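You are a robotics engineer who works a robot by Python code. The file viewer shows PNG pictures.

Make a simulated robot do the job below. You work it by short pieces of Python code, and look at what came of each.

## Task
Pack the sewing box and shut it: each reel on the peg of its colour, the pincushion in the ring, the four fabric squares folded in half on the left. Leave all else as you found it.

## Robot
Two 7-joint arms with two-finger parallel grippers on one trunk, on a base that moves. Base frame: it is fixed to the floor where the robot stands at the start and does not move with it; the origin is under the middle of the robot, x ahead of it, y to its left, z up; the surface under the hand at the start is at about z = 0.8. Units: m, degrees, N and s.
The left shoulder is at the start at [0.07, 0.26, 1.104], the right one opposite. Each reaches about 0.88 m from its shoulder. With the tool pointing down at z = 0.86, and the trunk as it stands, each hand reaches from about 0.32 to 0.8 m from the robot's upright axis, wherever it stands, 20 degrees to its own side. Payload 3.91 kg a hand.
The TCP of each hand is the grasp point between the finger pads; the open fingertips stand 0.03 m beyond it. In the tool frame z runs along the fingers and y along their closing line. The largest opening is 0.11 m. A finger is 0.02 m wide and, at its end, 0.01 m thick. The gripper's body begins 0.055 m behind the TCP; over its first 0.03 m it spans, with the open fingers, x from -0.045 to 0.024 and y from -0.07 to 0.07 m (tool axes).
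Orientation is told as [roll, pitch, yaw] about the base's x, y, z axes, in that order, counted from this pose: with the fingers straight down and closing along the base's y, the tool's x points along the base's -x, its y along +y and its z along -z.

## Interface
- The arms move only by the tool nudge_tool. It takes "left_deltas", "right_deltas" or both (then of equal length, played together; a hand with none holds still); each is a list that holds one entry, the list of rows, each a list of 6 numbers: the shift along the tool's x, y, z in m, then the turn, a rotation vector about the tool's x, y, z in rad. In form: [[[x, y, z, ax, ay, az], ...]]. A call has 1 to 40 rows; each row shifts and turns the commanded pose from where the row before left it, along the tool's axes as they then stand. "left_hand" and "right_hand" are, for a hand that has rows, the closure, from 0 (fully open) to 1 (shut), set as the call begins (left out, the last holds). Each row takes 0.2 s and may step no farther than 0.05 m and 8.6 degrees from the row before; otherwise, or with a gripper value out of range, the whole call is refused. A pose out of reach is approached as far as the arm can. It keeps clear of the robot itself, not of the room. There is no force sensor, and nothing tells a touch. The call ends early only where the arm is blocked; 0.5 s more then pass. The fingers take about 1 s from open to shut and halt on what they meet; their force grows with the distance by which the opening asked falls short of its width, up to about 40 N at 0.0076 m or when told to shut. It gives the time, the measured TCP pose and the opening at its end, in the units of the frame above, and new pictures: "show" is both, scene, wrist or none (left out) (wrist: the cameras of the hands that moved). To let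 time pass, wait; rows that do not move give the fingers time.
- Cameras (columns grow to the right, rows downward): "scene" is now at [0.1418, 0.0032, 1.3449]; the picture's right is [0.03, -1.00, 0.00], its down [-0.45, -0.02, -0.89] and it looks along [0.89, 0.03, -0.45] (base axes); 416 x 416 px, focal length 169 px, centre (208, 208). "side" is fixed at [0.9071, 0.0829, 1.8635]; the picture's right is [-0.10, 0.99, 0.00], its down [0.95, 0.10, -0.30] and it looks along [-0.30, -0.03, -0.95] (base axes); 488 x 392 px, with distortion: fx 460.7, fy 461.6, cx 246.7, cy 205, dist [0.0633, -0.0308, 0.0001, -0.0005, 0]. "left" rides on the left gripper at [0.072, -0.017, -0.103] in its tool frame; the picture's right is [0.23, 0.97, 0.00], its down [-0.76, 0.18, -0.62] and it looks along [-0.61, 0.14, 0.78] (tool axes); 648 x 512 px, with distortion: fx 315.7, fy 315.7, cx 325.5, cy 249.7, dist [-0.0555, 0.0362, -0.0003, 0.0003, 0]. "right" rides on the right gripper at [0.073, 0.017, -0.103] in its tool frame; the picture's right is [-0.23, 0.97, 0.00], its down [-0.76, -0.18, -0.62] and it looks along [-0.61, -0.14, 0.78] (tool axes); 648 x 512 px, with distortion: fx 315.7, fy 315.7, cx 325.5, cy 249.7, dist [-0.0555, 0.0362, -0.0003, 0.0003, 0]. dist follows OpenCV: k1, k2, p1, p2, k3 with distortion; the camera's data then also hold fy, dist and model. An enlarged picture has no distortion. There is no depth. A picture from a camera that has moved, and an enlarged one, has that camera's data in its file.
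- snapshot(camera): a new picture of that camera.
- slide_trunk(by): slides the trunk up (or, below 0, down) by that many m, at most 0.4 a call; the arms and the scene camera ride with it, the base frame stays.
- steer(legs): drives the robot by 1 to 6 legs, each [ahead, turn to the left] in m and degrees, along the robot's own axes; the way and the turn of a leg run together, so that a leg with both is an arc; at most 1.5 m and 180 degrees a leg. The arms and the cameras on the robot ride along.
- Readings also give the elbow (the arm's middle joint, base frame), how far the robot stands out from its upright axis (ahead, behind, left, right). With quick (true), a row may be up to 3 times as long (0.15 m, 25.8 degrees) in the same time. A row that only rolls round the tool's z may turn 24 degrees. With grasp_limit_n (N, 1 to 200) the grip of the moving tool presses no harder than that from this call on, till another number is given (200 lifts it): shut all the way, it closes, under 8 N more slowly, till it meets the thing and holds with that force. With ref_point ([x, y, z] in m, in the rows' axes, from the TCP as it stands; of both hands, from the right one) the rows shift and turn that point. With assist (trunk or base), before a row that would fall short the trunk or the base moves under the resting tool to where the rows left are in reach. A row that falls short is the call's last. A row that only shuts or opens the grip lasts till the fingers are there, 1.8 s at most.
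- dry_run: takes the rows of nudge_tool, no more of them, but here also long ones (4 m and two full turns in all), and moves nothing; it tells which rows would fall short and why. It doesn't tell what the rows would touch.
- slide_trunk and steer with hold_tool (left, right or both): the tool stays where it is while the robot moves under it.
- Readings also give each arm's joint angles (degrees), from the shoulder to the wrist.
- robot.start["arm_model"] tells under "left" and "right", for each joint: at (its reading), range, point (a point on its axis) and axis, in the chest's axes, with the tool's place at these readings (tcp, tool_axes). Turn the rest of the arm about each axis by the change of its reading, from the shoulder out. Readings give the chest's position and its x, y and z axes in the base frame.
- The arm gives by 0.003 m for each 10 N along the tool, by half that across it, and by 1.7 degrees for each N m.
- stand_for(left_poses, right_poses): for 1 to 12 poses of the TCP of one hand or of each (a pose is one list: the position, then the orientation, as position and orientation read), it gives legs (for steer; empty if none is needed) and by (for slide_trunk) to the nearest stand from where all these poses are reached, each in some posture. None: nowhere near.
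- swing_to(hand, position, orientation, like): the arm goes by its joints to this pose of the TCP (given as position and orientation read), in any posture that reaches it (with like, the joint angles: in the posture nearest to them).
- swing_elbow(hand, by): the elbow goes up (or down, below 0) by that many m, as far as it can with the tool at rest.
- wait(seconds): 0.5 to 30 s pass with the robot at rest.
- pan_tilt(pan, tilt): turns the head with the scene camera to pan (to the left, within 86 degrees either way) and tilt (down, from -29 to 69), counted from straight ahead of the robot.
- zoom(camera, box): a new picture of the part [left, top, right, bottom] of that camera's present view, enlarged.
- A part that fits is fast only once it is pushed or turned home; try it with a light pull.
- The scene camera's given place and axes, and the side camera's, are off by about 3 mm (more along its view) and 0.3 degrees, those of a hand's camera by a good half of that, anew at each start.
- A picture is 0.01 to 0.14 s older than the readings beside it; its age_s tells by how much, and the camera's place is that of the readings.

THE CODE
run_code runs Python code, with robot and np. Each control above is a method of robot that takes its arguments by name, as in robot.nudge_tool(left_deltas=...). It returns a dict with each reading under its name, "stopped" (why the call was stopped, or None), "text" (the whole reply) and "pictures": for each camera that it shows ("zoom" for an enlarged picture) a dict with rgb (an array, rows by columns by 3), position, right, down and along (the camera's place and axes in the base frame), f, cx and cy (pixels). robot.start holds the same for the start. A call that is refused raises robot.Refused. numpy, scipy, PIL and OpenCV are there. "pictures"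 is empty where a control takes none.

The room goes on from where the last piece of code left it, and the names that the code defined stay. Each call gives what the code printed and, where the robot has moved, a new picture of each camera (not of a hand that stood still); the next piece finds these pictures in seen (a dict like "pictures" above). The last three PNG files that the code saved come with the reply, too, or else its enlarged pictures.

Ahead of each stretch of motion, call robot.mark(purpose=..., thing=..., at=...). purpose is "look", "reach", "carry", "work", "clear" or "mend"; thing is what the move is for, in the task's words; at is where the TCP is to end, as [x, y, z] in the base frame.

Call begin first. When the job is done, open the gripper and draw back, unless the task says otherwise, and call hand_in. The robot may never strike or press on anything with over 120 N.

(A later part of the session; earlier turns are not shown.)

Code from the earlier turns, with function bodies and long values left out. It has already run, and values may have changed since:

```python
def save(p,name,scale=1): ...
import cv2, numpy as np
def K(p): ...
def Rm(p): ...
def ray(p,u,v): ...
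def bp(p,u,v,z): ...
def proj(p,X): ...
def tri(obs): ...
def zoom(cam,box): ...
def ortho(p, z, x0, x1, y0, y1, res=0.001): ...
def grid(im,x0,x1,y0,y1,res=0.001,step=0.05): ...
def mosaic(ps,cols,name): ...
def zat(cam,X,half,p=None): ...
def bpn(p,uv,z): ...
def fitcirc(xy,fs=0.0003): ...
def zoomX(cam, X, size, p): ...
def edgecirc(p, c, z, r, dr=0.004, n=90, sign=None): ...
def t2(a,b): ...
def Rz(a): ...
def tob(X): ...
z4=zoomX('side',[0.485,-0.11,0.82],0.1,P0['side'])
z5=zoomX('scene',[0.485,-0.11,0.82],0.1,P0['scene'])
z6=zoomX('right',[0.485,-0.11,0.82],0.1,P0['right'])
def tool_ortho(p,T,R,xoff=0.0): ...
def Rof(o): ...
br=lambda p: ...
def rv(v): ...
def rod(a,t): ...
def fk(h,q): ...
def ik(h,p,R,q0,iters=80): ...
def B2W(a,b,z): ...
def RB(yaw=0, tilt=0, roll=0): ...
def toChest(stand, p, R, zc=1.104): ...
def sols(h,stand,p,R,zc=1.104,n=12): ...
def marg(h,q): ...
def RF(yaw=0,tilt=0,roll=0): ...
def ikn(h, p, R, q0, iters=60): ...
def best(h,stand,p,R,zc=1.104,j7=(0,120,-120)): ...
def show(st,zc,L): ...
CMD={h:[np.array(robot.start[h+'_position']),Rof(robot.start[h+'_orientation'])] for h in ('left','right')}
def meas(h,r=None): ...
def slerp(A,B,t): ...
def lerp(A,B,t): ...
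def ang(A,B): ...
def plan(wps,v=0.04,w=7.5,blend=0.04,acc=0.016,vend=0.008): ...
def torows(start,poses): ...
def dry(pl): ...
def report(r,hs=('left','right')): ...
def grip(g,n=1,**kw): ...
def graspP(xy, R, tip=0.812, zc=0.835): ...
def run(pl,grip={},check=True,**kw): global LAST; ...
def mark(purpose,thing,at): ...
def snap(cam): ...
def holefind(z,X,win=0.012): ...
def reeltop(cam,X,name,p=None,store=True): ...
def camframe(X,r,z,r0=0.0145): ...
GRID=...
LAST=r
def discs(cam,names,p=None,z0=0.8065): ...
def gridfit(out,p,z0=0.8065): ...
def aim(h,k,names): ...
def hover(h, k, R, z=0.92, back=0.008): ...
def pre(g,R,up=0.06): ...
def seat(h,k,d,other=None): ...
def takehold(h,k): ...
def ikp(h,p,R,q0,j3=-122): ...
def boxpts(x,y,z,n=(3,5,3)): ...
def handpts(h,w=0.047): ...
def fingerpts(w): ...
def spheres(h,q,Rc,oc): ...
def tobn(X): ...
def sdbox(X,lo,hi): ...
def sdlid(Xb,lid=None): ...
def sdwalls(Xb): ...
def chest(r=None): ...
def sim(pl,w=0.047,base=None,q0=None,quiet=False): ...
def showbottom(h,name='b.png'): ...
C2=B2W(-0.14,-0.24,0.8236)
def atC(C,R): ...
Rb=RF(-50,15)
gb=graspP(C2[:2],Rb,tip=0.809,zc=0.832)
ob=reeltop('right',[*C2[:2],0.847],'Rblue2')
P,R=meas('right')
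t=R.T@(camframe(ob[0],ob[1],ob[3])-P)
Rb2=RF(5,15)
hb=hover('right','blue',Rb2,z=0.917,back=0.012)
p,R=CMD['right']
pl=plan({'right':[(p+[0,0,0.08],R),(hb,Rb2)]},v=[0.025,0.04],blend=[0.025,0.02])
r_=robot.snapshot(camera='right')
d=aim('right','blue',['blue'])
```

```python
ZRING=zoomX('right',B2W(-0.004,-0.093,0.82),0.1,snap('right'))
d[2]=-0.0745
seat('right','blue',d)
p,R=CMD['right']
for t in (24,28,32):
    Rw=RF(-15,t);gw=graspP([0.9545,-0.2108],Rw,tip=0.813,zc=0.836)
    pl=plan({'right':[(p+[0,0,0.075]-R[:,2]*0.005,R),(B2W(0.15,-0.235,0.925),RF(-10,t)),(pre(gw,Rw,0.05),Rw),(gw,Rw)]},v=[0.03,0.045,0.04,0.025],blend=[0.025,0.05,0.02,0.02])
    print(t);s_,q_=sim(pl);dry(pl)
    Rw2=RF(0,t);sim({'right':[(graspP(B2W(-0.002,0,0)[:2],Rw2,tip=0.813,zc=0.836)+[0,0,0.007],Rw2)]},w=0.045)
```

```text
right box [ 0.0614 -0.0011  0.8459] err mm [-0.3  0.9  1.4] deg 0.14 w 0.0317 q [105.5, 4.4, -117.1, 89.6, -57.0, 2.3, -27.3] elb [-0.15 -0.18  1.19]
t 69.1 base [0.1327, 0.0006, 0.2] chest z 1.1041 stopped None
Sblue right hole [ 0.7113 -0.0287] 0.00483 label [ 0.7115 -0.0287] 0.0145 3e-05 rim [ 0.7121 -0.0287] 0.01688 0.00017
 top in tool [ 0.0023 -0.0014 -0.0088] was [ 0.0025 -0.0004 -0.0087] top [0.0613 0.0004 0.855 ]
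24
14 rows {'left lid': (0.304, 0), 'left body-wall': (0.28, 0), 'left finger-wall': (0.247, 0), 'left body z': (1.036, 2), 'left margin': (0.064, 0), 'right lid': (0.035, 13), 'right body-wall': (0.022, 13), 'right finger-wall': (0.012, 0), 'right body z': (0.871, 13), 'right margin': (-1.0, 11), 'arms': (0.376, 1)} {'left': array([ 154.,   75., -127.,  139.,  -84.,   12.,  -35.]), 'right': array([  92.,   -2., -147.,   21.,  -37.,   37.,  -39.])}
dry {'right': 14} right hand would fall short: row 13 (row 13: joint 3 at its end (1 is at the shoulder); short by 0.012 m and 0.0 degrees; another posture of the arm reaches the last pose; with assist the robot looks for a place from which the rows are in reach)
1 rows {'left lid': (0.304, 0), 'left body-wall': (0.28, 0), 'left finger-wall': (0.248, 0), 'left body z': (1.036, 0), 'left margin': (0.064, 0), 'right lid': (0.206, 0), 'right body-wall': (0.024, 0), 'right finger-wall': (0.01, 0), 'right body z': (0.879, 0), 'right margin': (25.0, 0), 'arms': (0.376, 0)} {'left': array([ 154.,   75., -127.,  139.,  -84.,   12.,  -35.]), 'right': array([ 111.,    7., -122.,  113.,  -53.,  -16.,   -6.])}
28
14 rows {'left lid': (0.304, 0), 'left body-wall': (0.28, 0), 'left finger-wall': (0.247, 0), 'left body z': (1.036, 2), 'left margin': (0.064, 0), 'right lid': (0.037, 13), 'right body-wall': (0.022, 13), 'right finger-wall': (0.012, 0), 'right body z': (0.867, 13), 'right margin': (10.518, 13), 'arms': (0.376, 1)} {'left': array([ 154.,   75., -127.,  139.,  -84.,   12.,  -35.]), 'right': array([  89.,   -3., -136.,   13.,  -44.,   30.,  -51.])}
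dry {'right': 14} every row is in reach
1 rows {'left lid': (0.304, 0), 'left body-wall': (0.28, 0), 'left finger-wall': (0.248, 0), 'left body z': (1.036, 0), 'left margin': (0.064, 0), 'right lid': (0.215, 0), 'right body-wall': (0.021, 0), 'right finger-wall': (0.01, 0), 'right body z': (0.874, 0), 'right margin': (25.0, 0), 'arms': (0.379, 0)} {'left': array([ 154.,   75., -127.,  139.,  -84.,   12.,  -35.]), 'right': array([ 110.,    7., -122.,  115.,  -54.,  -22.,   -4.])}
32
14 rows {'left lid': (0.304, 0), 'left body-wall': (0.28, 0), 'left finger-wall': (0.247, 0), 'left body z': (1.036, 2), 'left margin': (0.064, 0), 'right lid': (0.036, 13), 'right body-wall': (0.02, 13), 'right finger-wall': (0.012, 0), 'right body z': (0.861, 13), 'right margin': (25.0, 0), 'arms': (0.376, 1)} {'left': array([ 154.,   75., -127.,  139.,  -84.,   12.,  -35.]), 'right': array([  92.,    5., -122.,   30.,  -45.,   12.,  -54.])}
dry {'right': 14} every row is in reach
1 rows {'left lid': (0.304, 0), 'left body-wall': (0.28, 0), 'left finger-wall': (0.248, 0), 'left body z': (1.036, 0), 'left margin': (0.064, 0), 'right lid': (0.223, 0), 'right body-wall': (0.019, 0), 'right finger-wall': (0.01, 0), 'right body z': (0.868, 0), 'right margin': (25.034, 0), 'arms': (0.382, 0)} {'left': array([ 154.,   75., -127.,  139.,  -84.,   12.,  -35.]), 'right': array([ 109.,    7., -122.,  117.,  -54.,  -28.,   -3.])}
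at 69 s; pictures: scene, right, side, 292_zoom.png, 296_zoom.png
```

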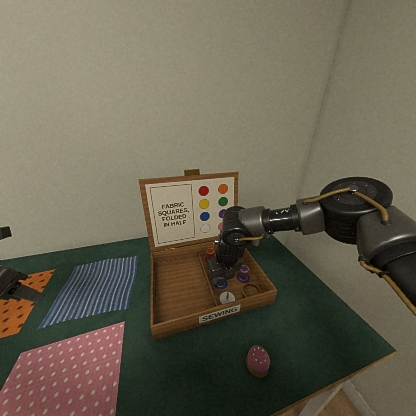

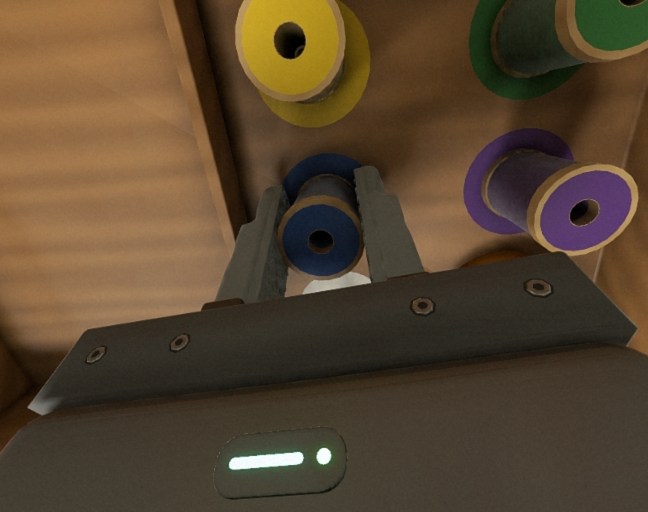

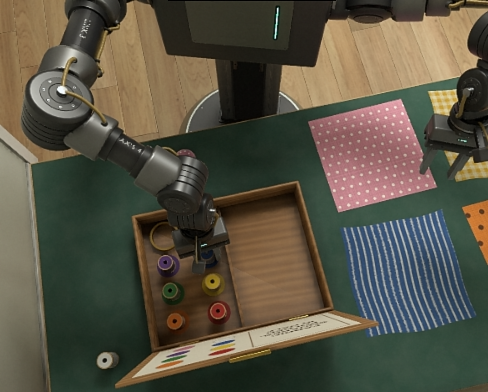

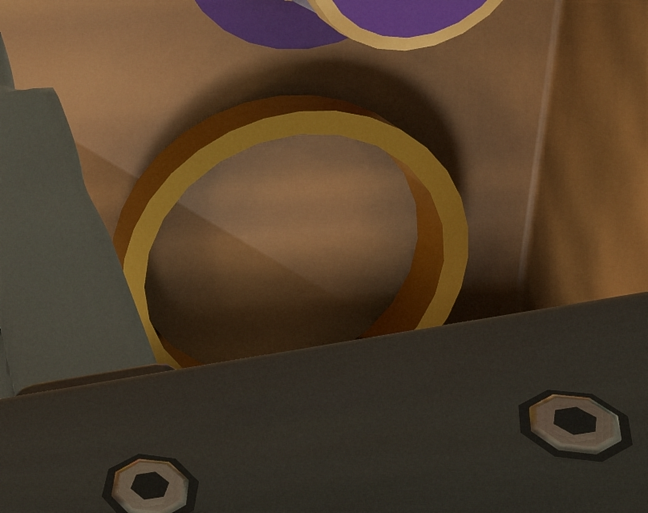

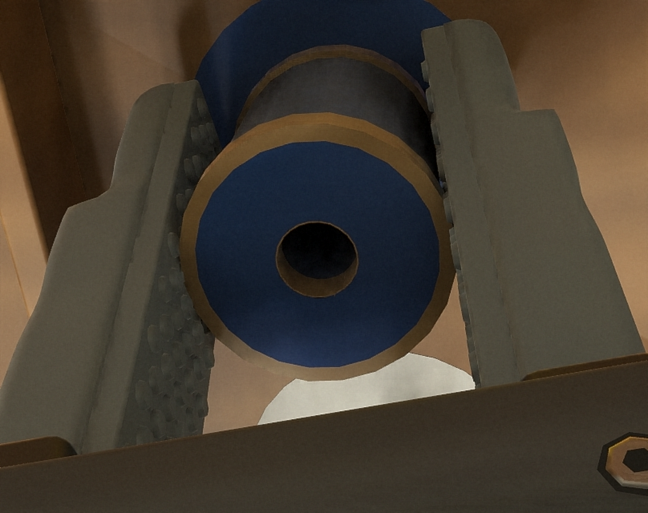

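```python
mark('clear','blue reel',CMD['right'][0]+[0,0,0.07])
grip({'right':0.049})
p,R=CMD['right']
Rw=RF(-15,30);gw=graspP([0.9545,-0.2112],Rw,tip=0.812,zc=0.835)
pl=plan({'right':[(p+[0,0,0.08]-R[:,2]*0.005,R),(B2W(0.14,-0.235,0.925),RF(-10,30)),(pre(gw,Rw,0.05),Rw)]},v=[0.03,0.045,0.04],blend=[0.025,0.05,0.02])
s_,q_=sim(pl);assert s_['right lid'][0]>0.025
mark('reach','white reel',gw)
run(pl)
ow=reeltop('right',[0.9545,-0.2105,0.847],'Rwhite');Xw=camframe(ow[0],ow[1],ow[3]);print(Xw)
```

```text
right box [ 0.0617 -0.0007  0.8444] err mm [-0.2  1.3 -0.1] deg 0.14 w 0.0488 q [105.4, 4.3, -117.1, 89.7, -56.9, 2.2, -27.2] elb [-0.15 -0.18  1.19]
t 69.7 base [0.1327, 0.0006, 0.2] chest z 1.104 stopped None
12 rows {'left lid': (0.304, 0), 'left body-wall': (0.28, 0), 'left finger-wall': (0.247, 0), 'left body z': (1.036, 3), 'left margin': (0.07, 0), 'right lid': (0.042, 11), 'right body-wall': (0.055, 0), 'right finger-wall': (0.012, 0), 'right body z': (0.9, 0), 'right margin': (24.968, 11), 'arms': (0.376, 1)} {'left': array([ 154.,   75., -127.,  139.,  -84.,   12.,  -35.]), 'right': array([ 100.,    7., -122.,   36.,  -51.,   14.,  -53.])}
right box [ 0.222  -0.2468  0.9065] err mm [-0.5 -0.2  1.2] deg 0.14 w 0.0488 q [101.3, 6.6, -126.9, 39.2, -48.3, 16.5, -48.1] elb [-0.15 -0.19  1.16]
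t 72.6 base [0.1326, 0.0006, 0.2] chest z 1.1033 stopped None
Rwhite right hole [ 0.9544 -0.2108] 0.0048 label [ 0.9544 -0.2108] 0.01455 3e-05 rim [ 0.9544 -0.2108] 0.01654 4e-05
[ 0.9544 -0.2109  0.8476]
at 73 s; pictures: scene, right, side, 305_zoom.png
```

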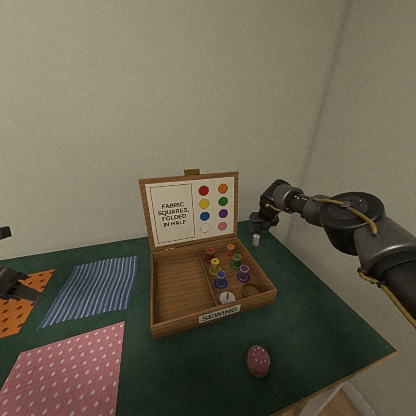

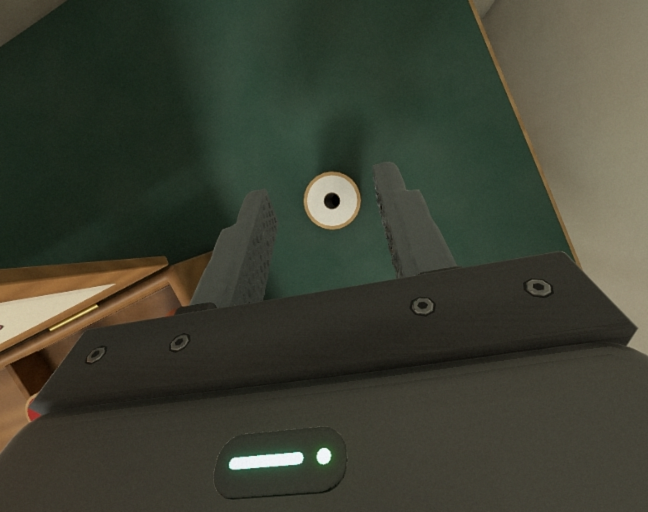

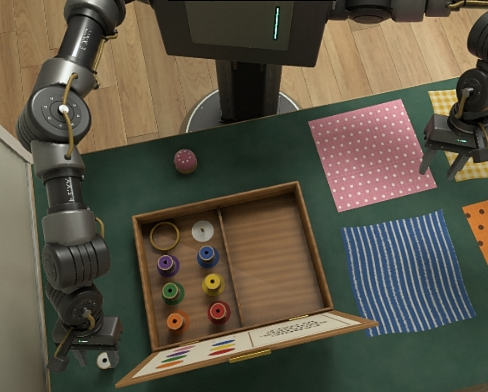

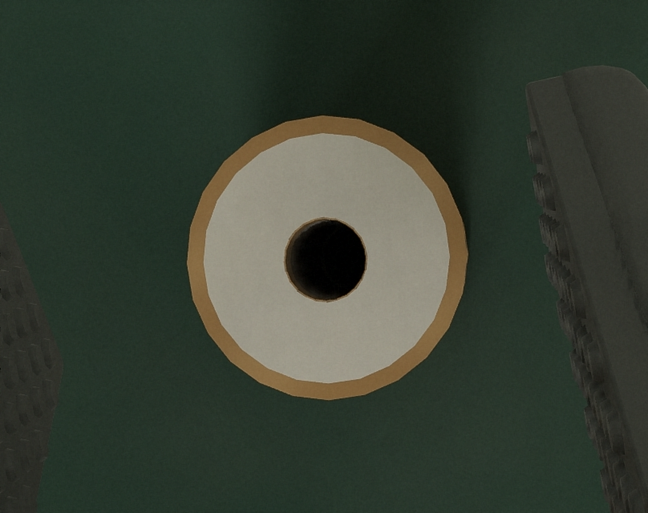

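```python
gw=graspP(Xw[:2]+0.0013*Rw[:2,1],Rw,tip=0.812,zc=0.834)
run(plan({'right':[(gw,Rw)]},v=0.025,vend=0.005))
ob=reeltop('right',[*Xw[:2],0.847],'Rwhite');P,R=meas('right');t=R.T@(camframe(ob[0],ob[1],ob[3])-P);print(t)
assert abs(t[1])<0.005
grip({'right':0});takehold('right','white')
Rw2=RF(0,30);hw=hover('right','white',Rw2,z=0.92,back=0.02)
p,R=CMD['right']
pl=plan({'right':[(p+[0,0,0.085]-R[:,2]*0.012,R),(B2W(0.08,-0.2,0.93),RF(-8,30)),(hw,Rw2)]},v=[0.025,0.04,0.04],blend=[0.025,0.06,0.02])
s_,q_=sim(pl,w=0.033);assert s_['right lid'][0]>0.025
mark('carry','white reel',hw)
run(pl)
assert LAST['right_gripper_width']>0.025
d=aim('right','white',['white'])
for k in ('blue','purple'):
    oo=reeltop('right',B2W(*GRID[k],0.855)+[-0.002,-0.001,0],'S'+k,store=False);print(k,'top',tob(camframe(oo[0],oo[1],oo[3])))
showbottom('right')
```

```text
right box [ 0.231  -0.2488  0.8387] err mm [-0.7  1.2  0.7] deg 0.14 w 0.0488 q [92.9, 3.1, -129.6, 29.1, -43.1, 18.2, -49.4] elb [-0.13 -0.17  1.1 ]
t 73.9 base [0.1327, 0.0006, 0.2] chest z 1.1033 stopped None
Rwhite right hole [ 0.9541 -0.2107] 0.00484 label [ 0.9542 -0.2107] 0.01458 4e-05 rim [ 0.9542 -0.2107] 0.01657 5e-05
[ 0.0069 -0.0001 -0.0063]
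right box [ 0.2314 -0.2493  0.8394] err mm [-0.1  0.8  1.4] deg 0.10 w 0.0317 q [92.8, 2.9, -129.9, 28.5, -43.1, 18.7, -49.5] elb [-0.13 -0.17  1.1 ]
t 75.2 base [0.1327, 0.0006, 0.2] chest z 1.1033 stopped None
Hwhite right hole [ 0.9543 -0.2099] 0.00493 label [ 0.9544 -0.2099] 0.01481 3e-05 rim [ 0.9544 -0.21  ] 0.01683 5e-05
 hold {'top': array([ 0.0067, -0.0011, -0.0066]), 'dz': np.float64(0.03939999999999999)}
14 rows {'left lid': (0.304, 5), 'left body-wall': (0.28, 5), 'left finger-wall': (0.253, 0), 'left body z': (1.036, 0), 'left margin': (0.075, 2), 'right lid': (0.038, 0), 'right body-wall': (0.029, 0), 'right finger-wall': (0.035, 9), 'right body z': (0.879, 0), 'right margin': (20.351, 13), 'arms': (0.379, 13)} {'left': array([ 154.,   75., -128.,  139.,  -84.,   12.,  -35.]), 'right': array([ 123.,    7., -122.,  124.,  -52.,  -16.,    3.])}
right box [-0.0252 -0.0001  0.9202] err mm [-0.9  1.   0.2] deg 0.10 w 0.0315 q [114.8, 11.3, -110.2, 123.2, -65.3, -17.4, 1.9] elb [-0.18 -0.21  1.25]
t 78.5 base [0.1327, 0.0006, 0.2] chest z 1.1036 stopped None
Hwhite right hole [ 0.6317 -0.0544] 0.00485 label [ 0.6318 -0.0545] 0.0145 4e-05 rim [ 0.6318 -0.0545] 0.01648 6e-05
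 top in tool [ 0.0069 -0.0013 -0.0064] was [ 0.0067 -0.0011 -0.0066]
 disc white [ 0.6516 -0.0489] box [-0.0019  0.0002] 0.02606 inl 0.49
 white peg at [ 0.6516 -0.049 ] floor z 0.807
 shift to seat [ 0.0198  0.0055 -0.0772] TCP z then 0.8430076919598475 by table 0.8459
Sblue right hole [ 0.712  -0.0282] 0.00474 label [ 0.7119 -0.0281] 0.0145 3e-05 rim [ 0.7119 -0.0281] 0.01651 4e-05
blue top [0.0619 0.0008 0.855 ]
Spurple right hole [ 0.7423 -0.116 ] 0.00471 label [ 0.7422 -0.116 ] 0.01446 4e-05 rim [ 0.7422 -0.116 ] 0.01645 6e-05
purple top [ 0.063  -0.0923  0.8545]
x right hole [ 0.6317 -0.0544] 0.00485 label [ 0.6318 -0.0545] 0.0145 3e-05 rim [ 0.6318 -0.0545] 0.01649 7e-05
at 78 s; pictures: scene, right, side, a.png, b.png
```

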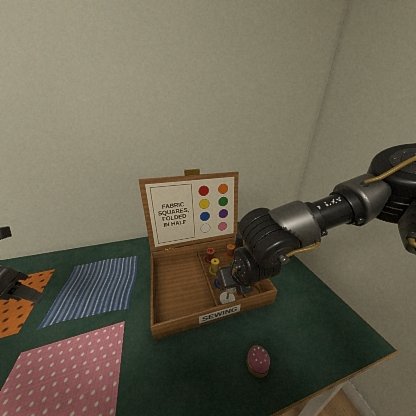

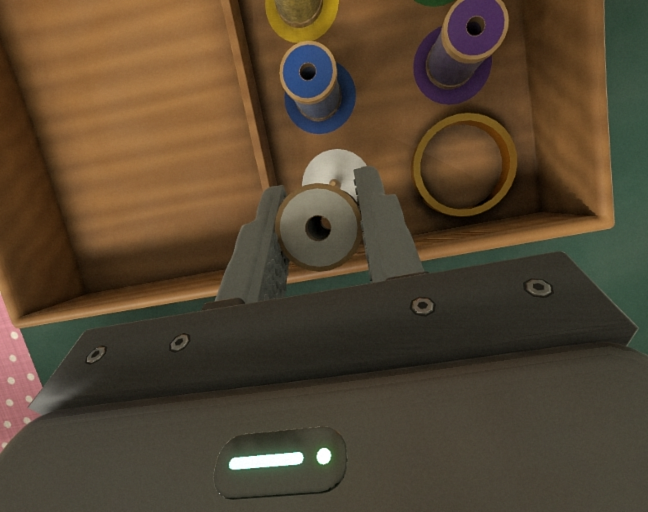

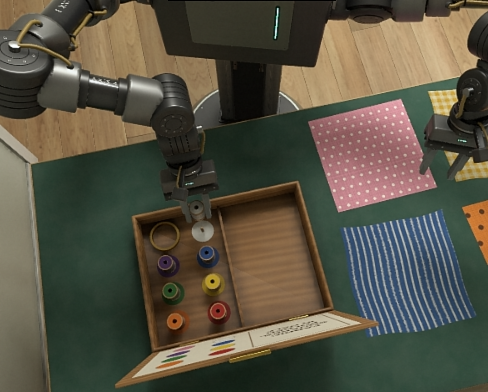

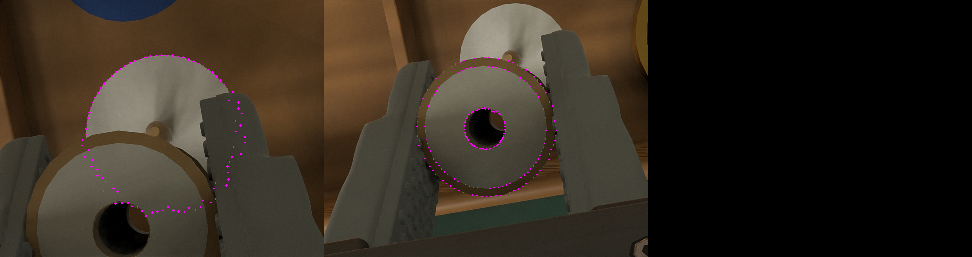

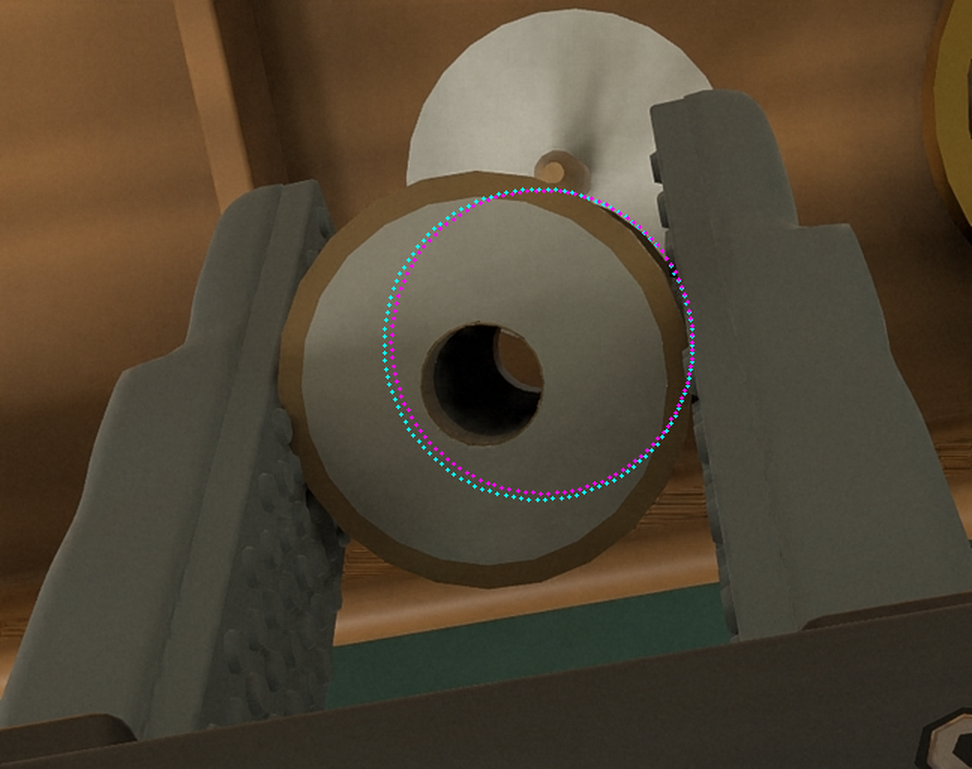

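```python
pr_=snap('right');zr=zoomX('right',B2W(-0.004,-0.093,0.82),0.1,pr_);ZR2=zr
def ringfit(z,X,zz):
    # bright yellow top face
    hsv=cv2.cvtColor(cv2.GaussianBlur(z['rgb'],(0,0),1.2),cv2.COLOR_RGB2HSV)
    m=(hsv[...,0]>=18)&(hsv[...,0]<=27)&(hsv[...,1]>140)&(hsv[...,2]>60)
    v,u=np.nonzero(m);Pn=bpn(z,np.c_[u,v],zz)[:,:2];k=np.abs(np.linalg.norm(Pn-X[:2],axis=1)-0.032)<0.008;Pn=Pn[k]
    c,r,e=fitcirc(Pn[::5],fs=0.003);dd=np.linalg.norm(Pn-c,axis=1);return c,r,np.percentile(dd,[1,99])
zs_=zoomX('side',B2W(-0.004,-0.093,0.82),0.1,snap('side'))
for zz in (0.818,0.82,0.822):
    for n,z in (('now',zr),('before',ZRING),('side',zs_)):
        c,r,pp=ringfit(z,B2W(-0.004,-0.093,0.82),zz);print(zz,n,tob([*c,0])[:2],round(r,4),pp)
Xp=np.array([0.485,-0.111,0.82])
zp1=zoomX('scene',Xp,0.09,snap('scene'));zp2=zoomX('side',Xp,0.09,snap('side'))
mosaic([zr,zp1,zp2],3,'c.png')
d[2]=-0.0762
seat('right','white',d)
```

```text
0.818 now [-0.0069 -0.0883] 0.0318 [0.0294 0.0341]
0.818 before [-0.0072 -0.0885] 0.0314 [0.0289 0.0339]
0.818 side [-0.0045 -0.087 ] 0.0317 [0.0291 0.034 ]
0.82 now [-0.0069 -0.0878] 0.0316 [0.0291 0.0338]
0.82 before [-0.0063 -0.0878] 0.0312 [0.0287 0.0336]
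0.82 side [-0.004  -0.0868] 0.0316 [0.0291 0.0339]
0.822 now [-0.0069 -0.0872] 0.0313 [0.0289 0.0336]
0.822 before [-0.0055 -0.0873] 0.031 [0.0285 0.0334]
0.822 side [-0.0035 -0.0867] 0.0316 [0.0291 0.0339]
right box [-0.0043 -0.0019  0.8466] err mm [-0.3  0.4  0.8] deg 0.14 w 0.0315 q [104.7, 10.0, -114.4, 116.4, -61.9, -26.4, -4.9] elb [-0.16 -0.21  1.19]
t 80.1 base [0.1327, 0.0006, 0.2] chest z 1.1036 stopped None
Swhite right hole [ 0.652  -0.0495] 0.00483 label [ 0.6521 -0.0495] 0.01448 3e-05 rim [ 0.6521 -0.0496] 0.01645 5e-05
 top in tool [ 0.0068 -0.0014 -0.0064] was [ 0.0067 -0.0011 -0.0066] top [-0.0017 -0.0005  0.8555]
at 80 s; pictures: scene, right, side, c.png
```

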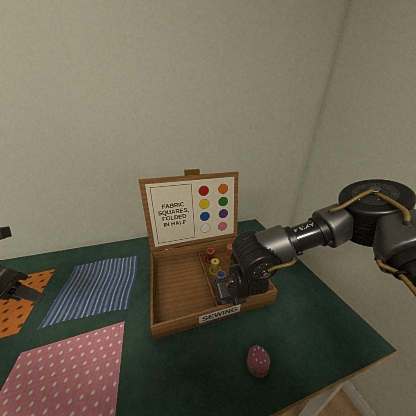

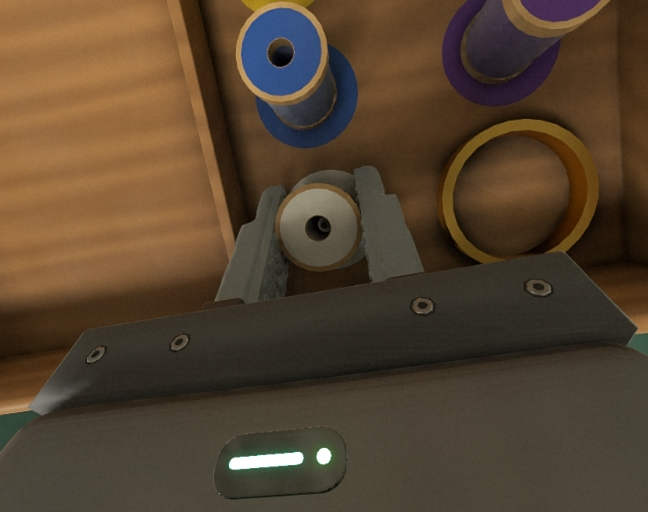

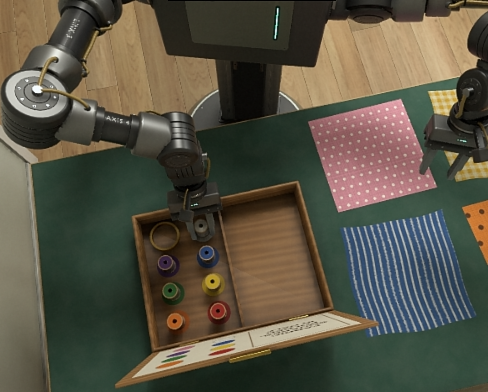

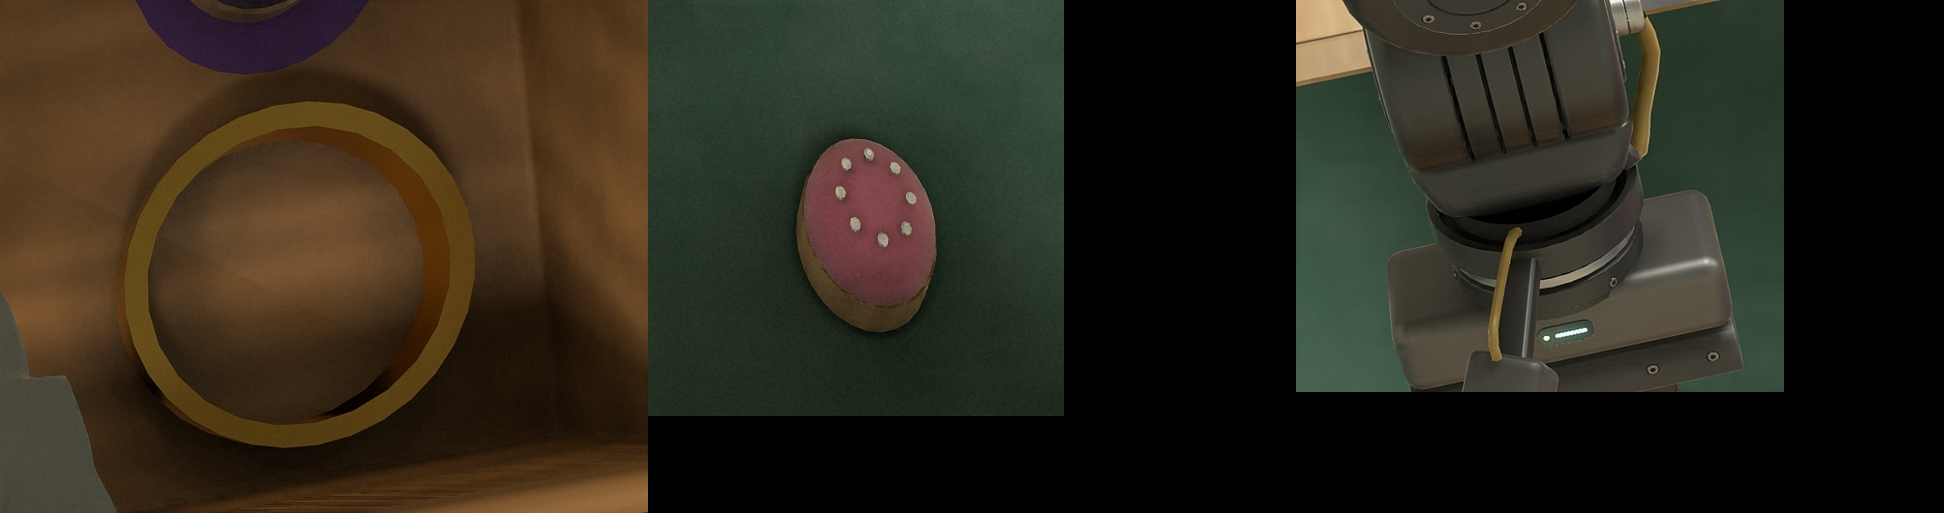

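```python
def overlay(z,circs,sc=2):
    im=cv2.resize(z['rgb'],None,fx=sc,fy=sc,interpolation=cv2.INTER_CUBIC);a=np.linspace(0,2*np.pi,60)
    for c,r,col in circs:
        for u,v in proj(z,np.array(c)+np.c_[r*np.cos(a),r*np.sin(a),0*a]): cv2.circle(im,(int(round((u+.5)*sc-.5)),int(round((v+.5)*sc-.5))),1,col,-1)
    return im
def pins(z):
    hsv=cv2.cvtColor(z['rgb'],cv2.COLOR_RGB2HSV);m=((hsv[...,1]<45)&(hsv[...,2]>110)).astype(np.uint8)
    n,l,st,ce=cv2.connectedComponentsWithStats(m);return np.array([ce[i] for i in range(1,n) if 20<st[i,4]<600])
ob=[]
for z in (z4,z5,z6,zp1):
    c=pins(z);print(len(c));ob.append((z,*c.mean(0)))
print(tri(ob))
out=[]
for z,c in ((z4,(0.4855,-0.1085)),(z5,(0.4845,-0.112)),(zp1,(0.4845,-0.112))):
    X=bp(z,*pins(z).mean(0),0.842);c=X[:2];print(c)
    im=overlay(z,[((*c,0.8),0.026,(0,255,255)),((*c,0.82),0.026,(255,255,0))],3);u,v=proj(z,[*c,0.82])[0]*3
    out.append(im[max(0,int(v)-330):int(v)+330,max(0,int(u)-300):int(u)+300])
mosaic(out,3,'a.png')
```

```text
10
7
8
2
(array([ 0.4801, -0.1121,  0.8517]), [0.00462033747425264, 0.0022040344299160317, 0.004762143531564982, 0.005379883956130453])
[ 0.4758 -0.1093]
[ 0.4841 -0.1146]
[ 0.4901 -0.115 ]
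at 80 s; pictures: a.png
```

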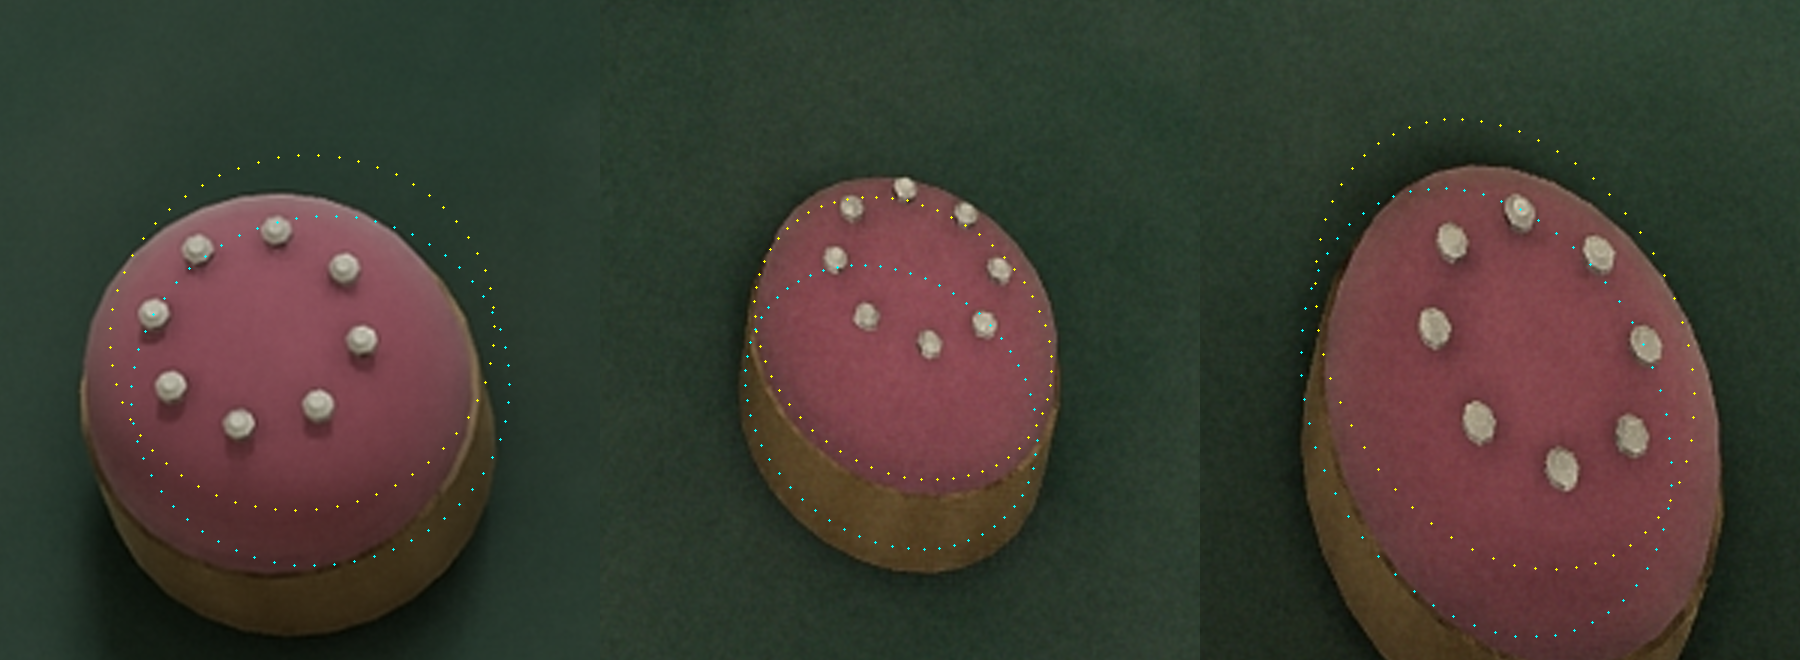

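```python
mark('clear','white reel',CMD['right'][0]+[0,0,0.07])
grip({'right':0.047})
p,R=CMD['right']
Rp=RF(-5,0);Cp=np.array([0.4825,-0.1135]);gp=np.r_[Cp,0.8395]
pl1=plan({'right':[(p+[0,0,0.07]-R[:,2]*0.005,R),(gp+[0,0,0.075],Rp)]},v=[0.03,0.04],blend=[0.02,0.02])
s_,q_=sim(pl1);dry(pl1)
# the fingers open wider once they are above the rim
k=next(i for i,(pp,RR) in enumerate(pl1['right']) if pp[2]>0.90)
print(k,len(pl1['right']))
mark('reach','pincushion',gp)
run(pl1)
pr_=snap('right');zq=zoomX('right',np.r_[Cp,0.82],0.09,pr_)
for zz,rr in ((0.8225,0.027),(0.801,0.027)):
    c,r_,e,pts=edgecirc(zq,Cp,zz,rr,dr=0.003);print(zz,c,r_,e)
save(overlay(zq,[((*Cp,0.801),0.027,(0,255,255)),((*Cp,0.823),0.027,(255,255,0))],2),'a.png')
```

```text
right box [-0.0042 -0.002   0.8463] err mm [-0.2  0.4  0.5] deg 0.22 w 0.0467 q [104.6, 10.0, -114.4, 116.4, -61.9, -26.5, -5.0] elb [-0.16 -0.21  1.19]
t 80.7 base [0.1327, 0.0006, 0.2] chest z 1.1036 stopped None
8 rows {'left lid': (0.304, 0), 'left body-wall': (0.28, 0), 'left finger-wall': (0.247, 0), 'left body z': (1.036, 2), 'left margin': (0.072, 0), 'right lid': (0.222, 0), 'right body-wall': (0.032, 0), 'right finger-wall': (0.013, 0), 'right body z': (0.887, 0), 'right margin': (6.747, 7), 'arms': (0.379, 2)} {'left': array([ 154.,   75., -127.,  139.,  -84.,   12.,  -35.]), 'right': array([ 130.,   10., -122.,  137.,  -46.,   11.,   17.])}
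dry {'right': 8} every row is in reach
2 8
right box [-0.1833 -0.0066  0.9156] err mm [-0.7  0.6  1.1] deg 0.42 w 0.0467 q [117.2, 14.9, -104.6, 138.0, -65.7, 11.8, 18.8] elb [-0.2  -0.23  1.27]
t 82.8 base [0.1327, 0.0006, 0.2] chest z 1.1047 stopped None
0.8225 [ 0.4811 -0.1126] 0.027423019908102385 0.00028753552446853306
0.801 [ 0.4809 -0.1126] 0.028312697542782615 0.00043367975333523205
at 83 s; pictures: scene, right, side, a.png
```

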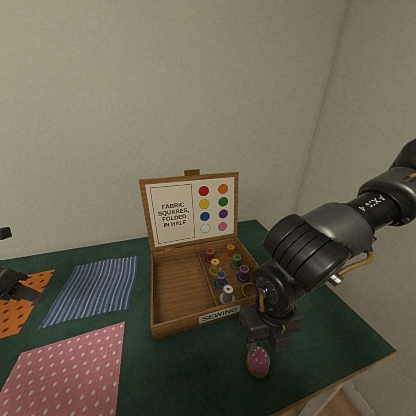

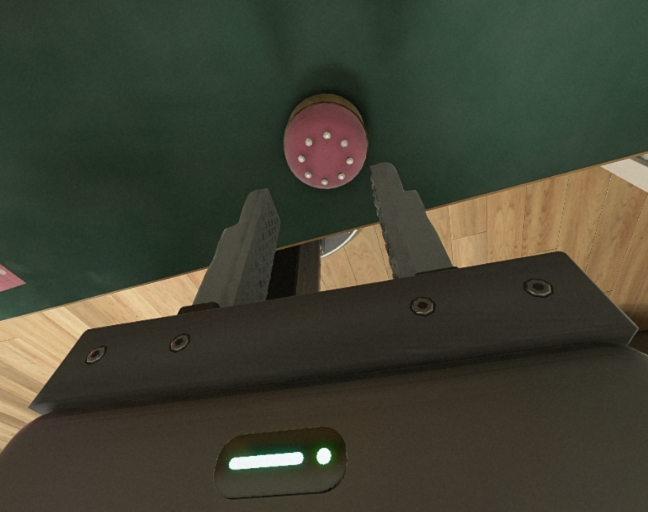

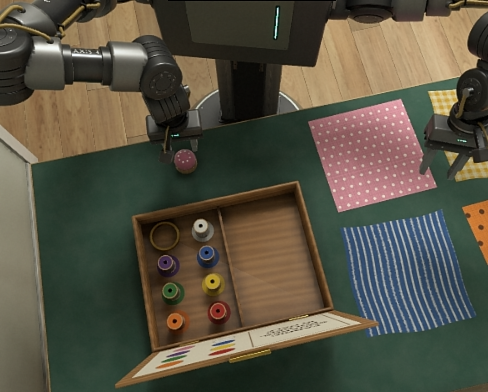

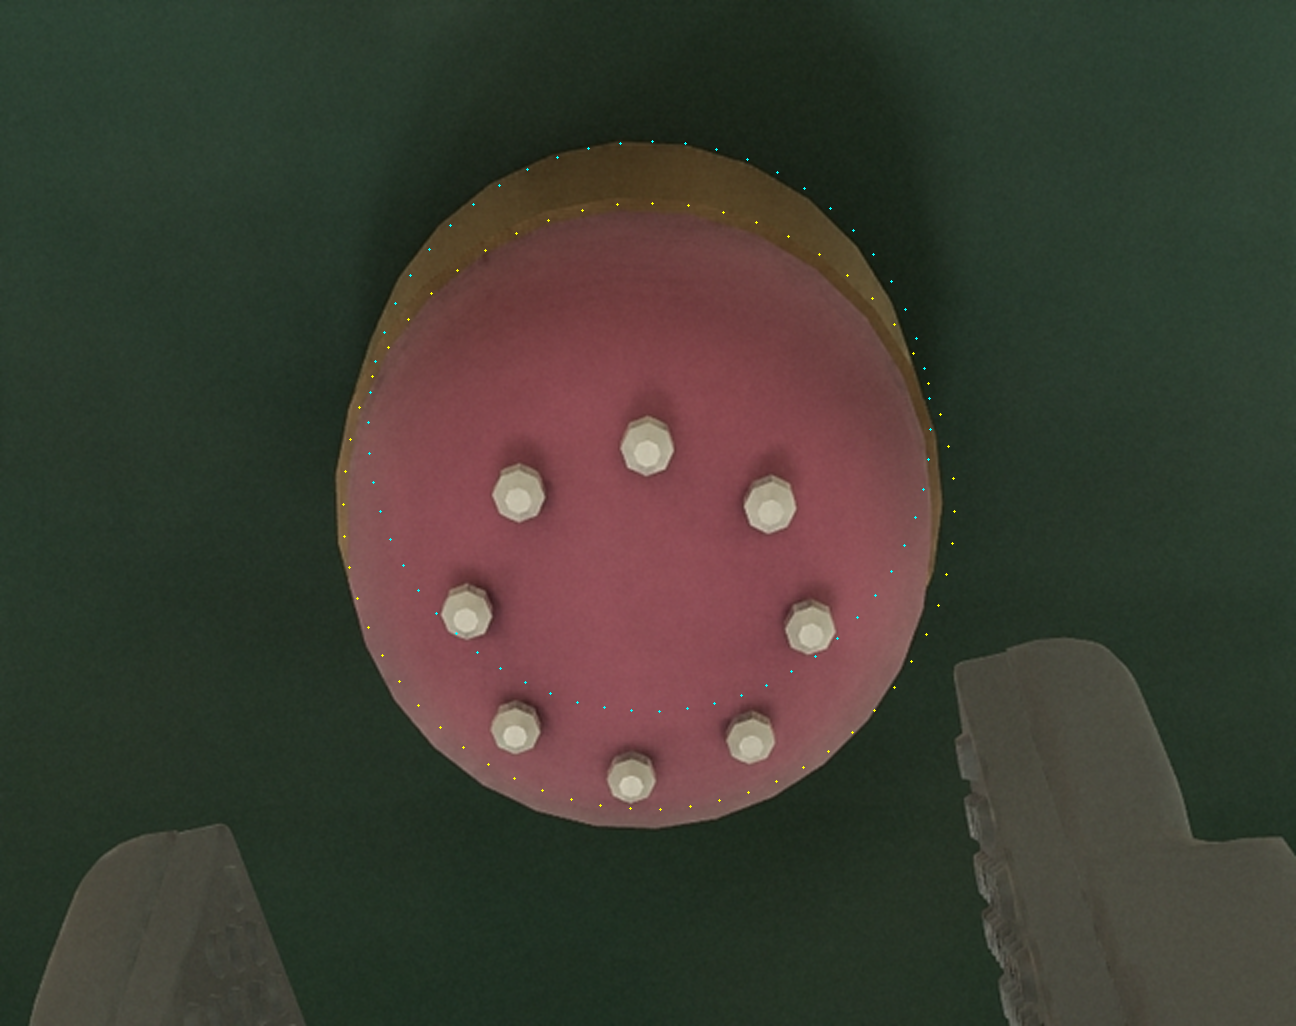

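```python
Cp=np.array([0.4827,-0.1127])+0.0013*Rp[:2,1];gp=np.r_[Cp+[0.0005,-0.0005],0.8392]
run(plan({'right':[(gp,Rp)]},v=0.02,vend=0.005),{'right':0.076})
grip({'right':0},grasp_limit_n=24)
def pinfit(p,Xg):
    z=zoomX('right',Xg,0.085,p);g=cv2.GaussianBlur(z['rgb'],(0,0),1.5);hsv=cv2.cvtColor(g,cv2.COLOR_RGB2HSV)
    m=((hsv[...,1]<70)&(hsv[...,2]>90)).astype(np.uint8);n,l,st,ce=cv2.connectedComponentsWithStats(m)
    c=np.array([ce[i] for i in range(1,n) if 150<st[i,4]<2500 and 0.6<st[i,2]/st[i,3]<1.6])
    Pn=bpn(z,c,Xg[2]);Pn=Pn[np.linalg.norm(Pn[:,:2]-Xg[:2],axis=1)<0.025]
    cc,r_,e=fitcirc(Pn[:,:2]);print(' pins',len(Pn),cc,round(r_,5),e);return np.r_[cc,Xg[2]],r_,z
c=pins(zq);Pn=bpn(zq,c,0.84);print(len(c),fitcirc(Pn[:,:2]))
X_,r_,z_=pinfit(snap('right'),np.r_[Cp,0.84])
save(overlay(z_,[((*(Cp-0.0013*Rp[:2,1]),0.801),0.0267,(0,255,255)),((*(Cp-0.0013*Rp[:2,1]),0.823),0.0267,(255,255,0))],2),'a.png')
P,R=meas('right');PINH=R.T@(X_-P);print(PINH)
```

```text
right box [-0.182  -0.0083  0.8391] err mm [-0.   0.4 -0.1] deg 0.30 w 0.0757 q [106.9, 12.3, -111.6, 135.8, -65.8, -0.9, 16.6] elb [-0.17 -0.22  1.2 ]
t 84.2 base [0.1327, 0.0006, 0.2] chest z 1.1035 stopped None
right box [-0.1825 -0.0084  0.8396] err mm [-0.4  0.1  0.4] deg 0.17 w 0.0524 q [107.0, 12.3, -111.5, 135.9, -65.8, -0.8, 16.7] elb [-0.17 -0.22  1.2 ]
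t 85.6 base [0.1327, 0.0006, 0.2] chest z 1.1035 stopped None
8 (array([ 0.4805, -0.1127]), np.float64(0.014410017073082221), 5.0736932800550354e-05)
 pins 6 [ 0.4809 -0.1134] 0.0145 5.912237409930188e-05
[-0.0019 -0.0015 -0.0004]
at 86 s; pictures: scene, right, side, a.png
```

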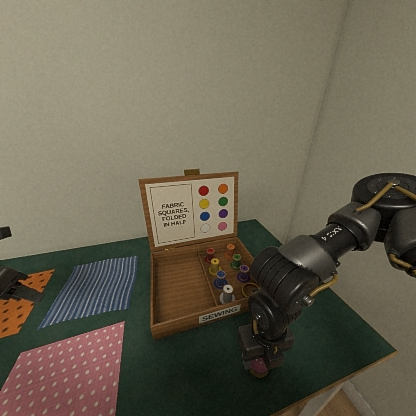

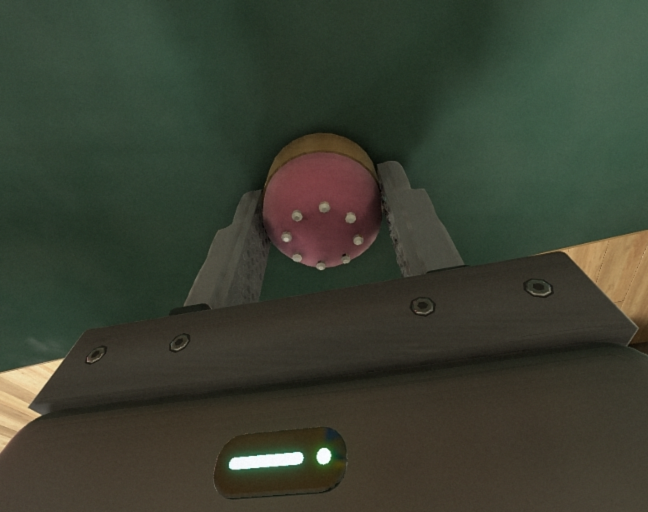

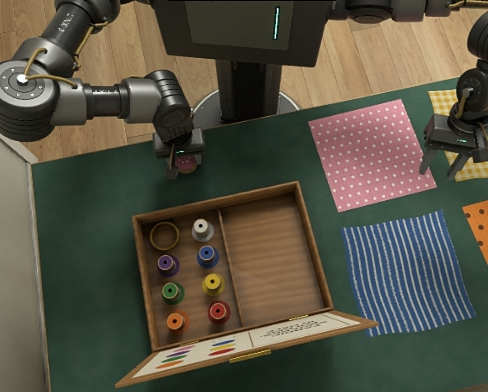

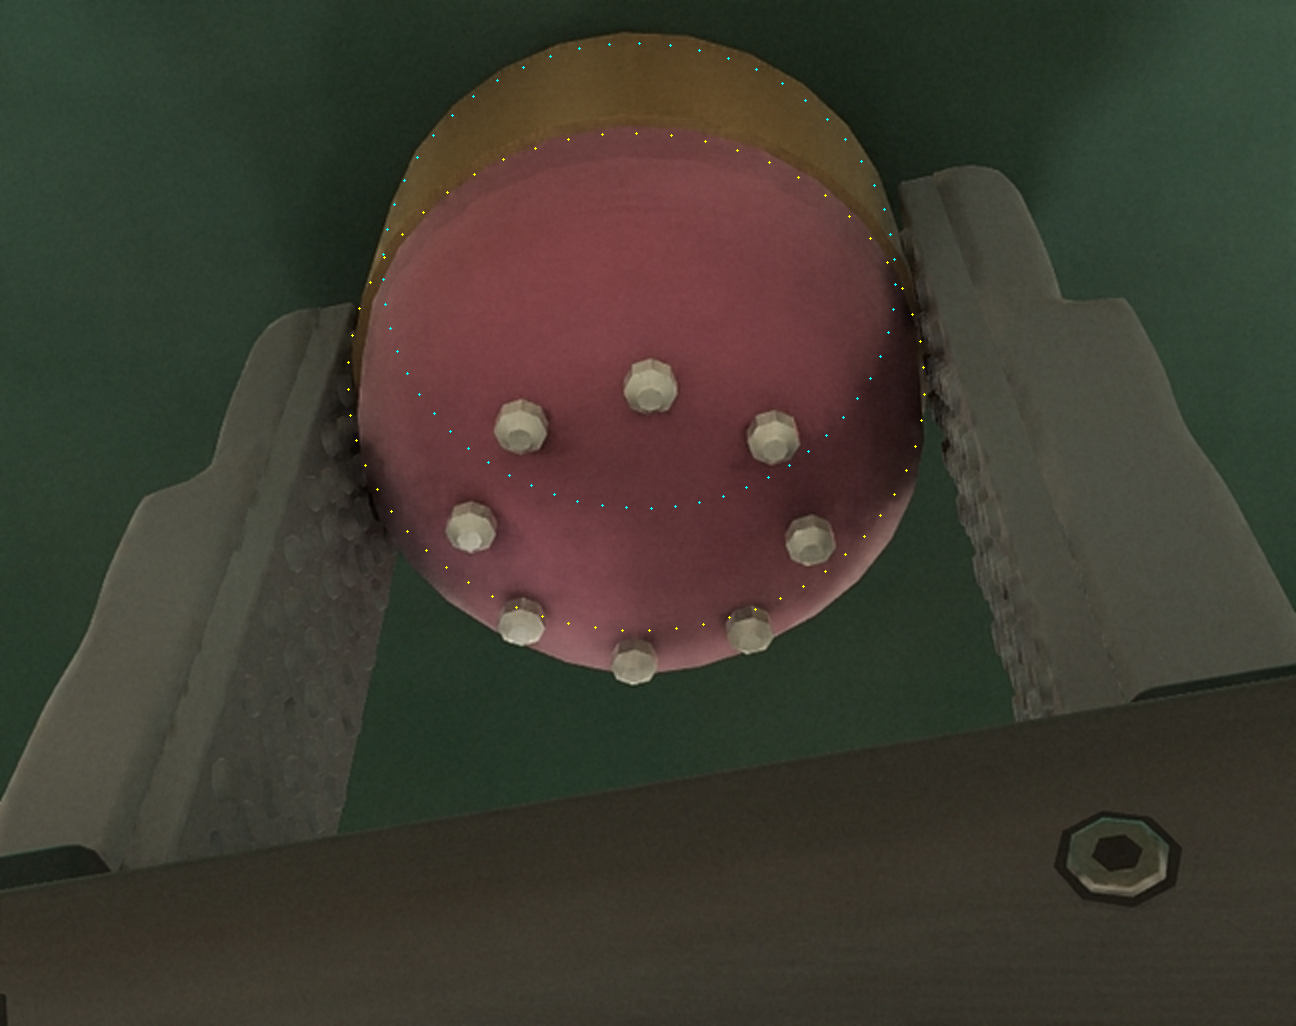

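```python
P,R=meas('right');X_,r_,z_=pinfit(snap('right'),np.r_[Cp,0.844]);PINH=R.T@(X_-P);print(PINH)
Rp2=RF(-3,0);ringC=B2W(-0.0069,-0.0882,0)
e=ringC-Rp2@PINH;e[2]=0.8392+0.065
p,R=CMD['right']
pl=plan({'right':[(p+[0,0,0.08],R),(np.r_[e[:2],p[2]+0.08],Rp2),(e,Rp2)]},v=[0.025,0.04,0.02],blend=[0.025,0.012,0.02])
s_,q_=sim(pl,w=0.054)
print([np.round(tob(pp)[[0,2]],3).tolist() for pp,_ in pl['right']])
mark('carry','pincushion',e-[0,0,0.055])
run(pl)
assert LAST['right_gripper_width']>0.045
pr_=snap('right');P,R=meas('right');X_,r_,z_=pinfit(pr_,P+R@PINH);print('in hand',R.T@(X_-P),PINH)
zr=zoomX('right',ringC+[0,0,0.8185],0.1,pr_)
save(overlay(zr,[(ringC+[0,0,0.8185],0.0293,(0,255,255)),(ringC+[0,0,0.8185],0.034,(255,0,255))],2),'a.png')
print('to go',ringC[:2]-X_[:2])
```

```text
pins 8 [ 0.4836 -0.1133] 0.01407 0.00012362255262382462
[ 0.0008 -0.0009 -0.0044]
10 rows {'left lid': (0.304, 1), 'left body-wall': (0.28, 1), 'left finger-wall': (0.245, 0), 'left body z': (1.036, 0), 'left margin': (0.072, 5), 'right lid': (0.169, 9), 'right body-wall': (0.086, 0), 'right finger-wall': (0.019, 9), 'right body z': (0.908, 0), 'right margin': (6.925, 2), 'arms': (0.414, 1)} {'left': array([ 154.,   75., -127.,  139.,  -84.,   12.,  -35.]), 'right': array([ 116.,   14., -122.,   96.,  -62.,   23.,  -24.])}
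[[-0.182, 0.853], [-0.182, 0.876], [-0.182, 0.899], [-0.166, 0.919], [-0.133, 0.919], [-0.1, 0.919], [-0.067, 0.919], [-0.035, 0.919], [-0.01, 0.917], [-0.008, 0.904]]
right box [-0.0075 -0.0885  0.9047] err mm [0.1 0.6 0.5] deg 0.28 w 0.0524 q [113.0, 15.0, -116.0, 95.7, -68.1, 20.0, -25.9] elb [-0.19 -0.24  1.24]
t 88.0 base [0.1326, 0.0006, 0.2] chest z 1.1048 stopped None
 pins 5 [ 0.675  -0.1336] 0.01395 4.909939650496464e-05
in hand [ 0.0008 -0.001  -0.0044] [ 0.0008 -0.0009 -0.0044]
to go [-0.     -0.0007]
at 88 s; pictures: scene, right, side, a.png
```

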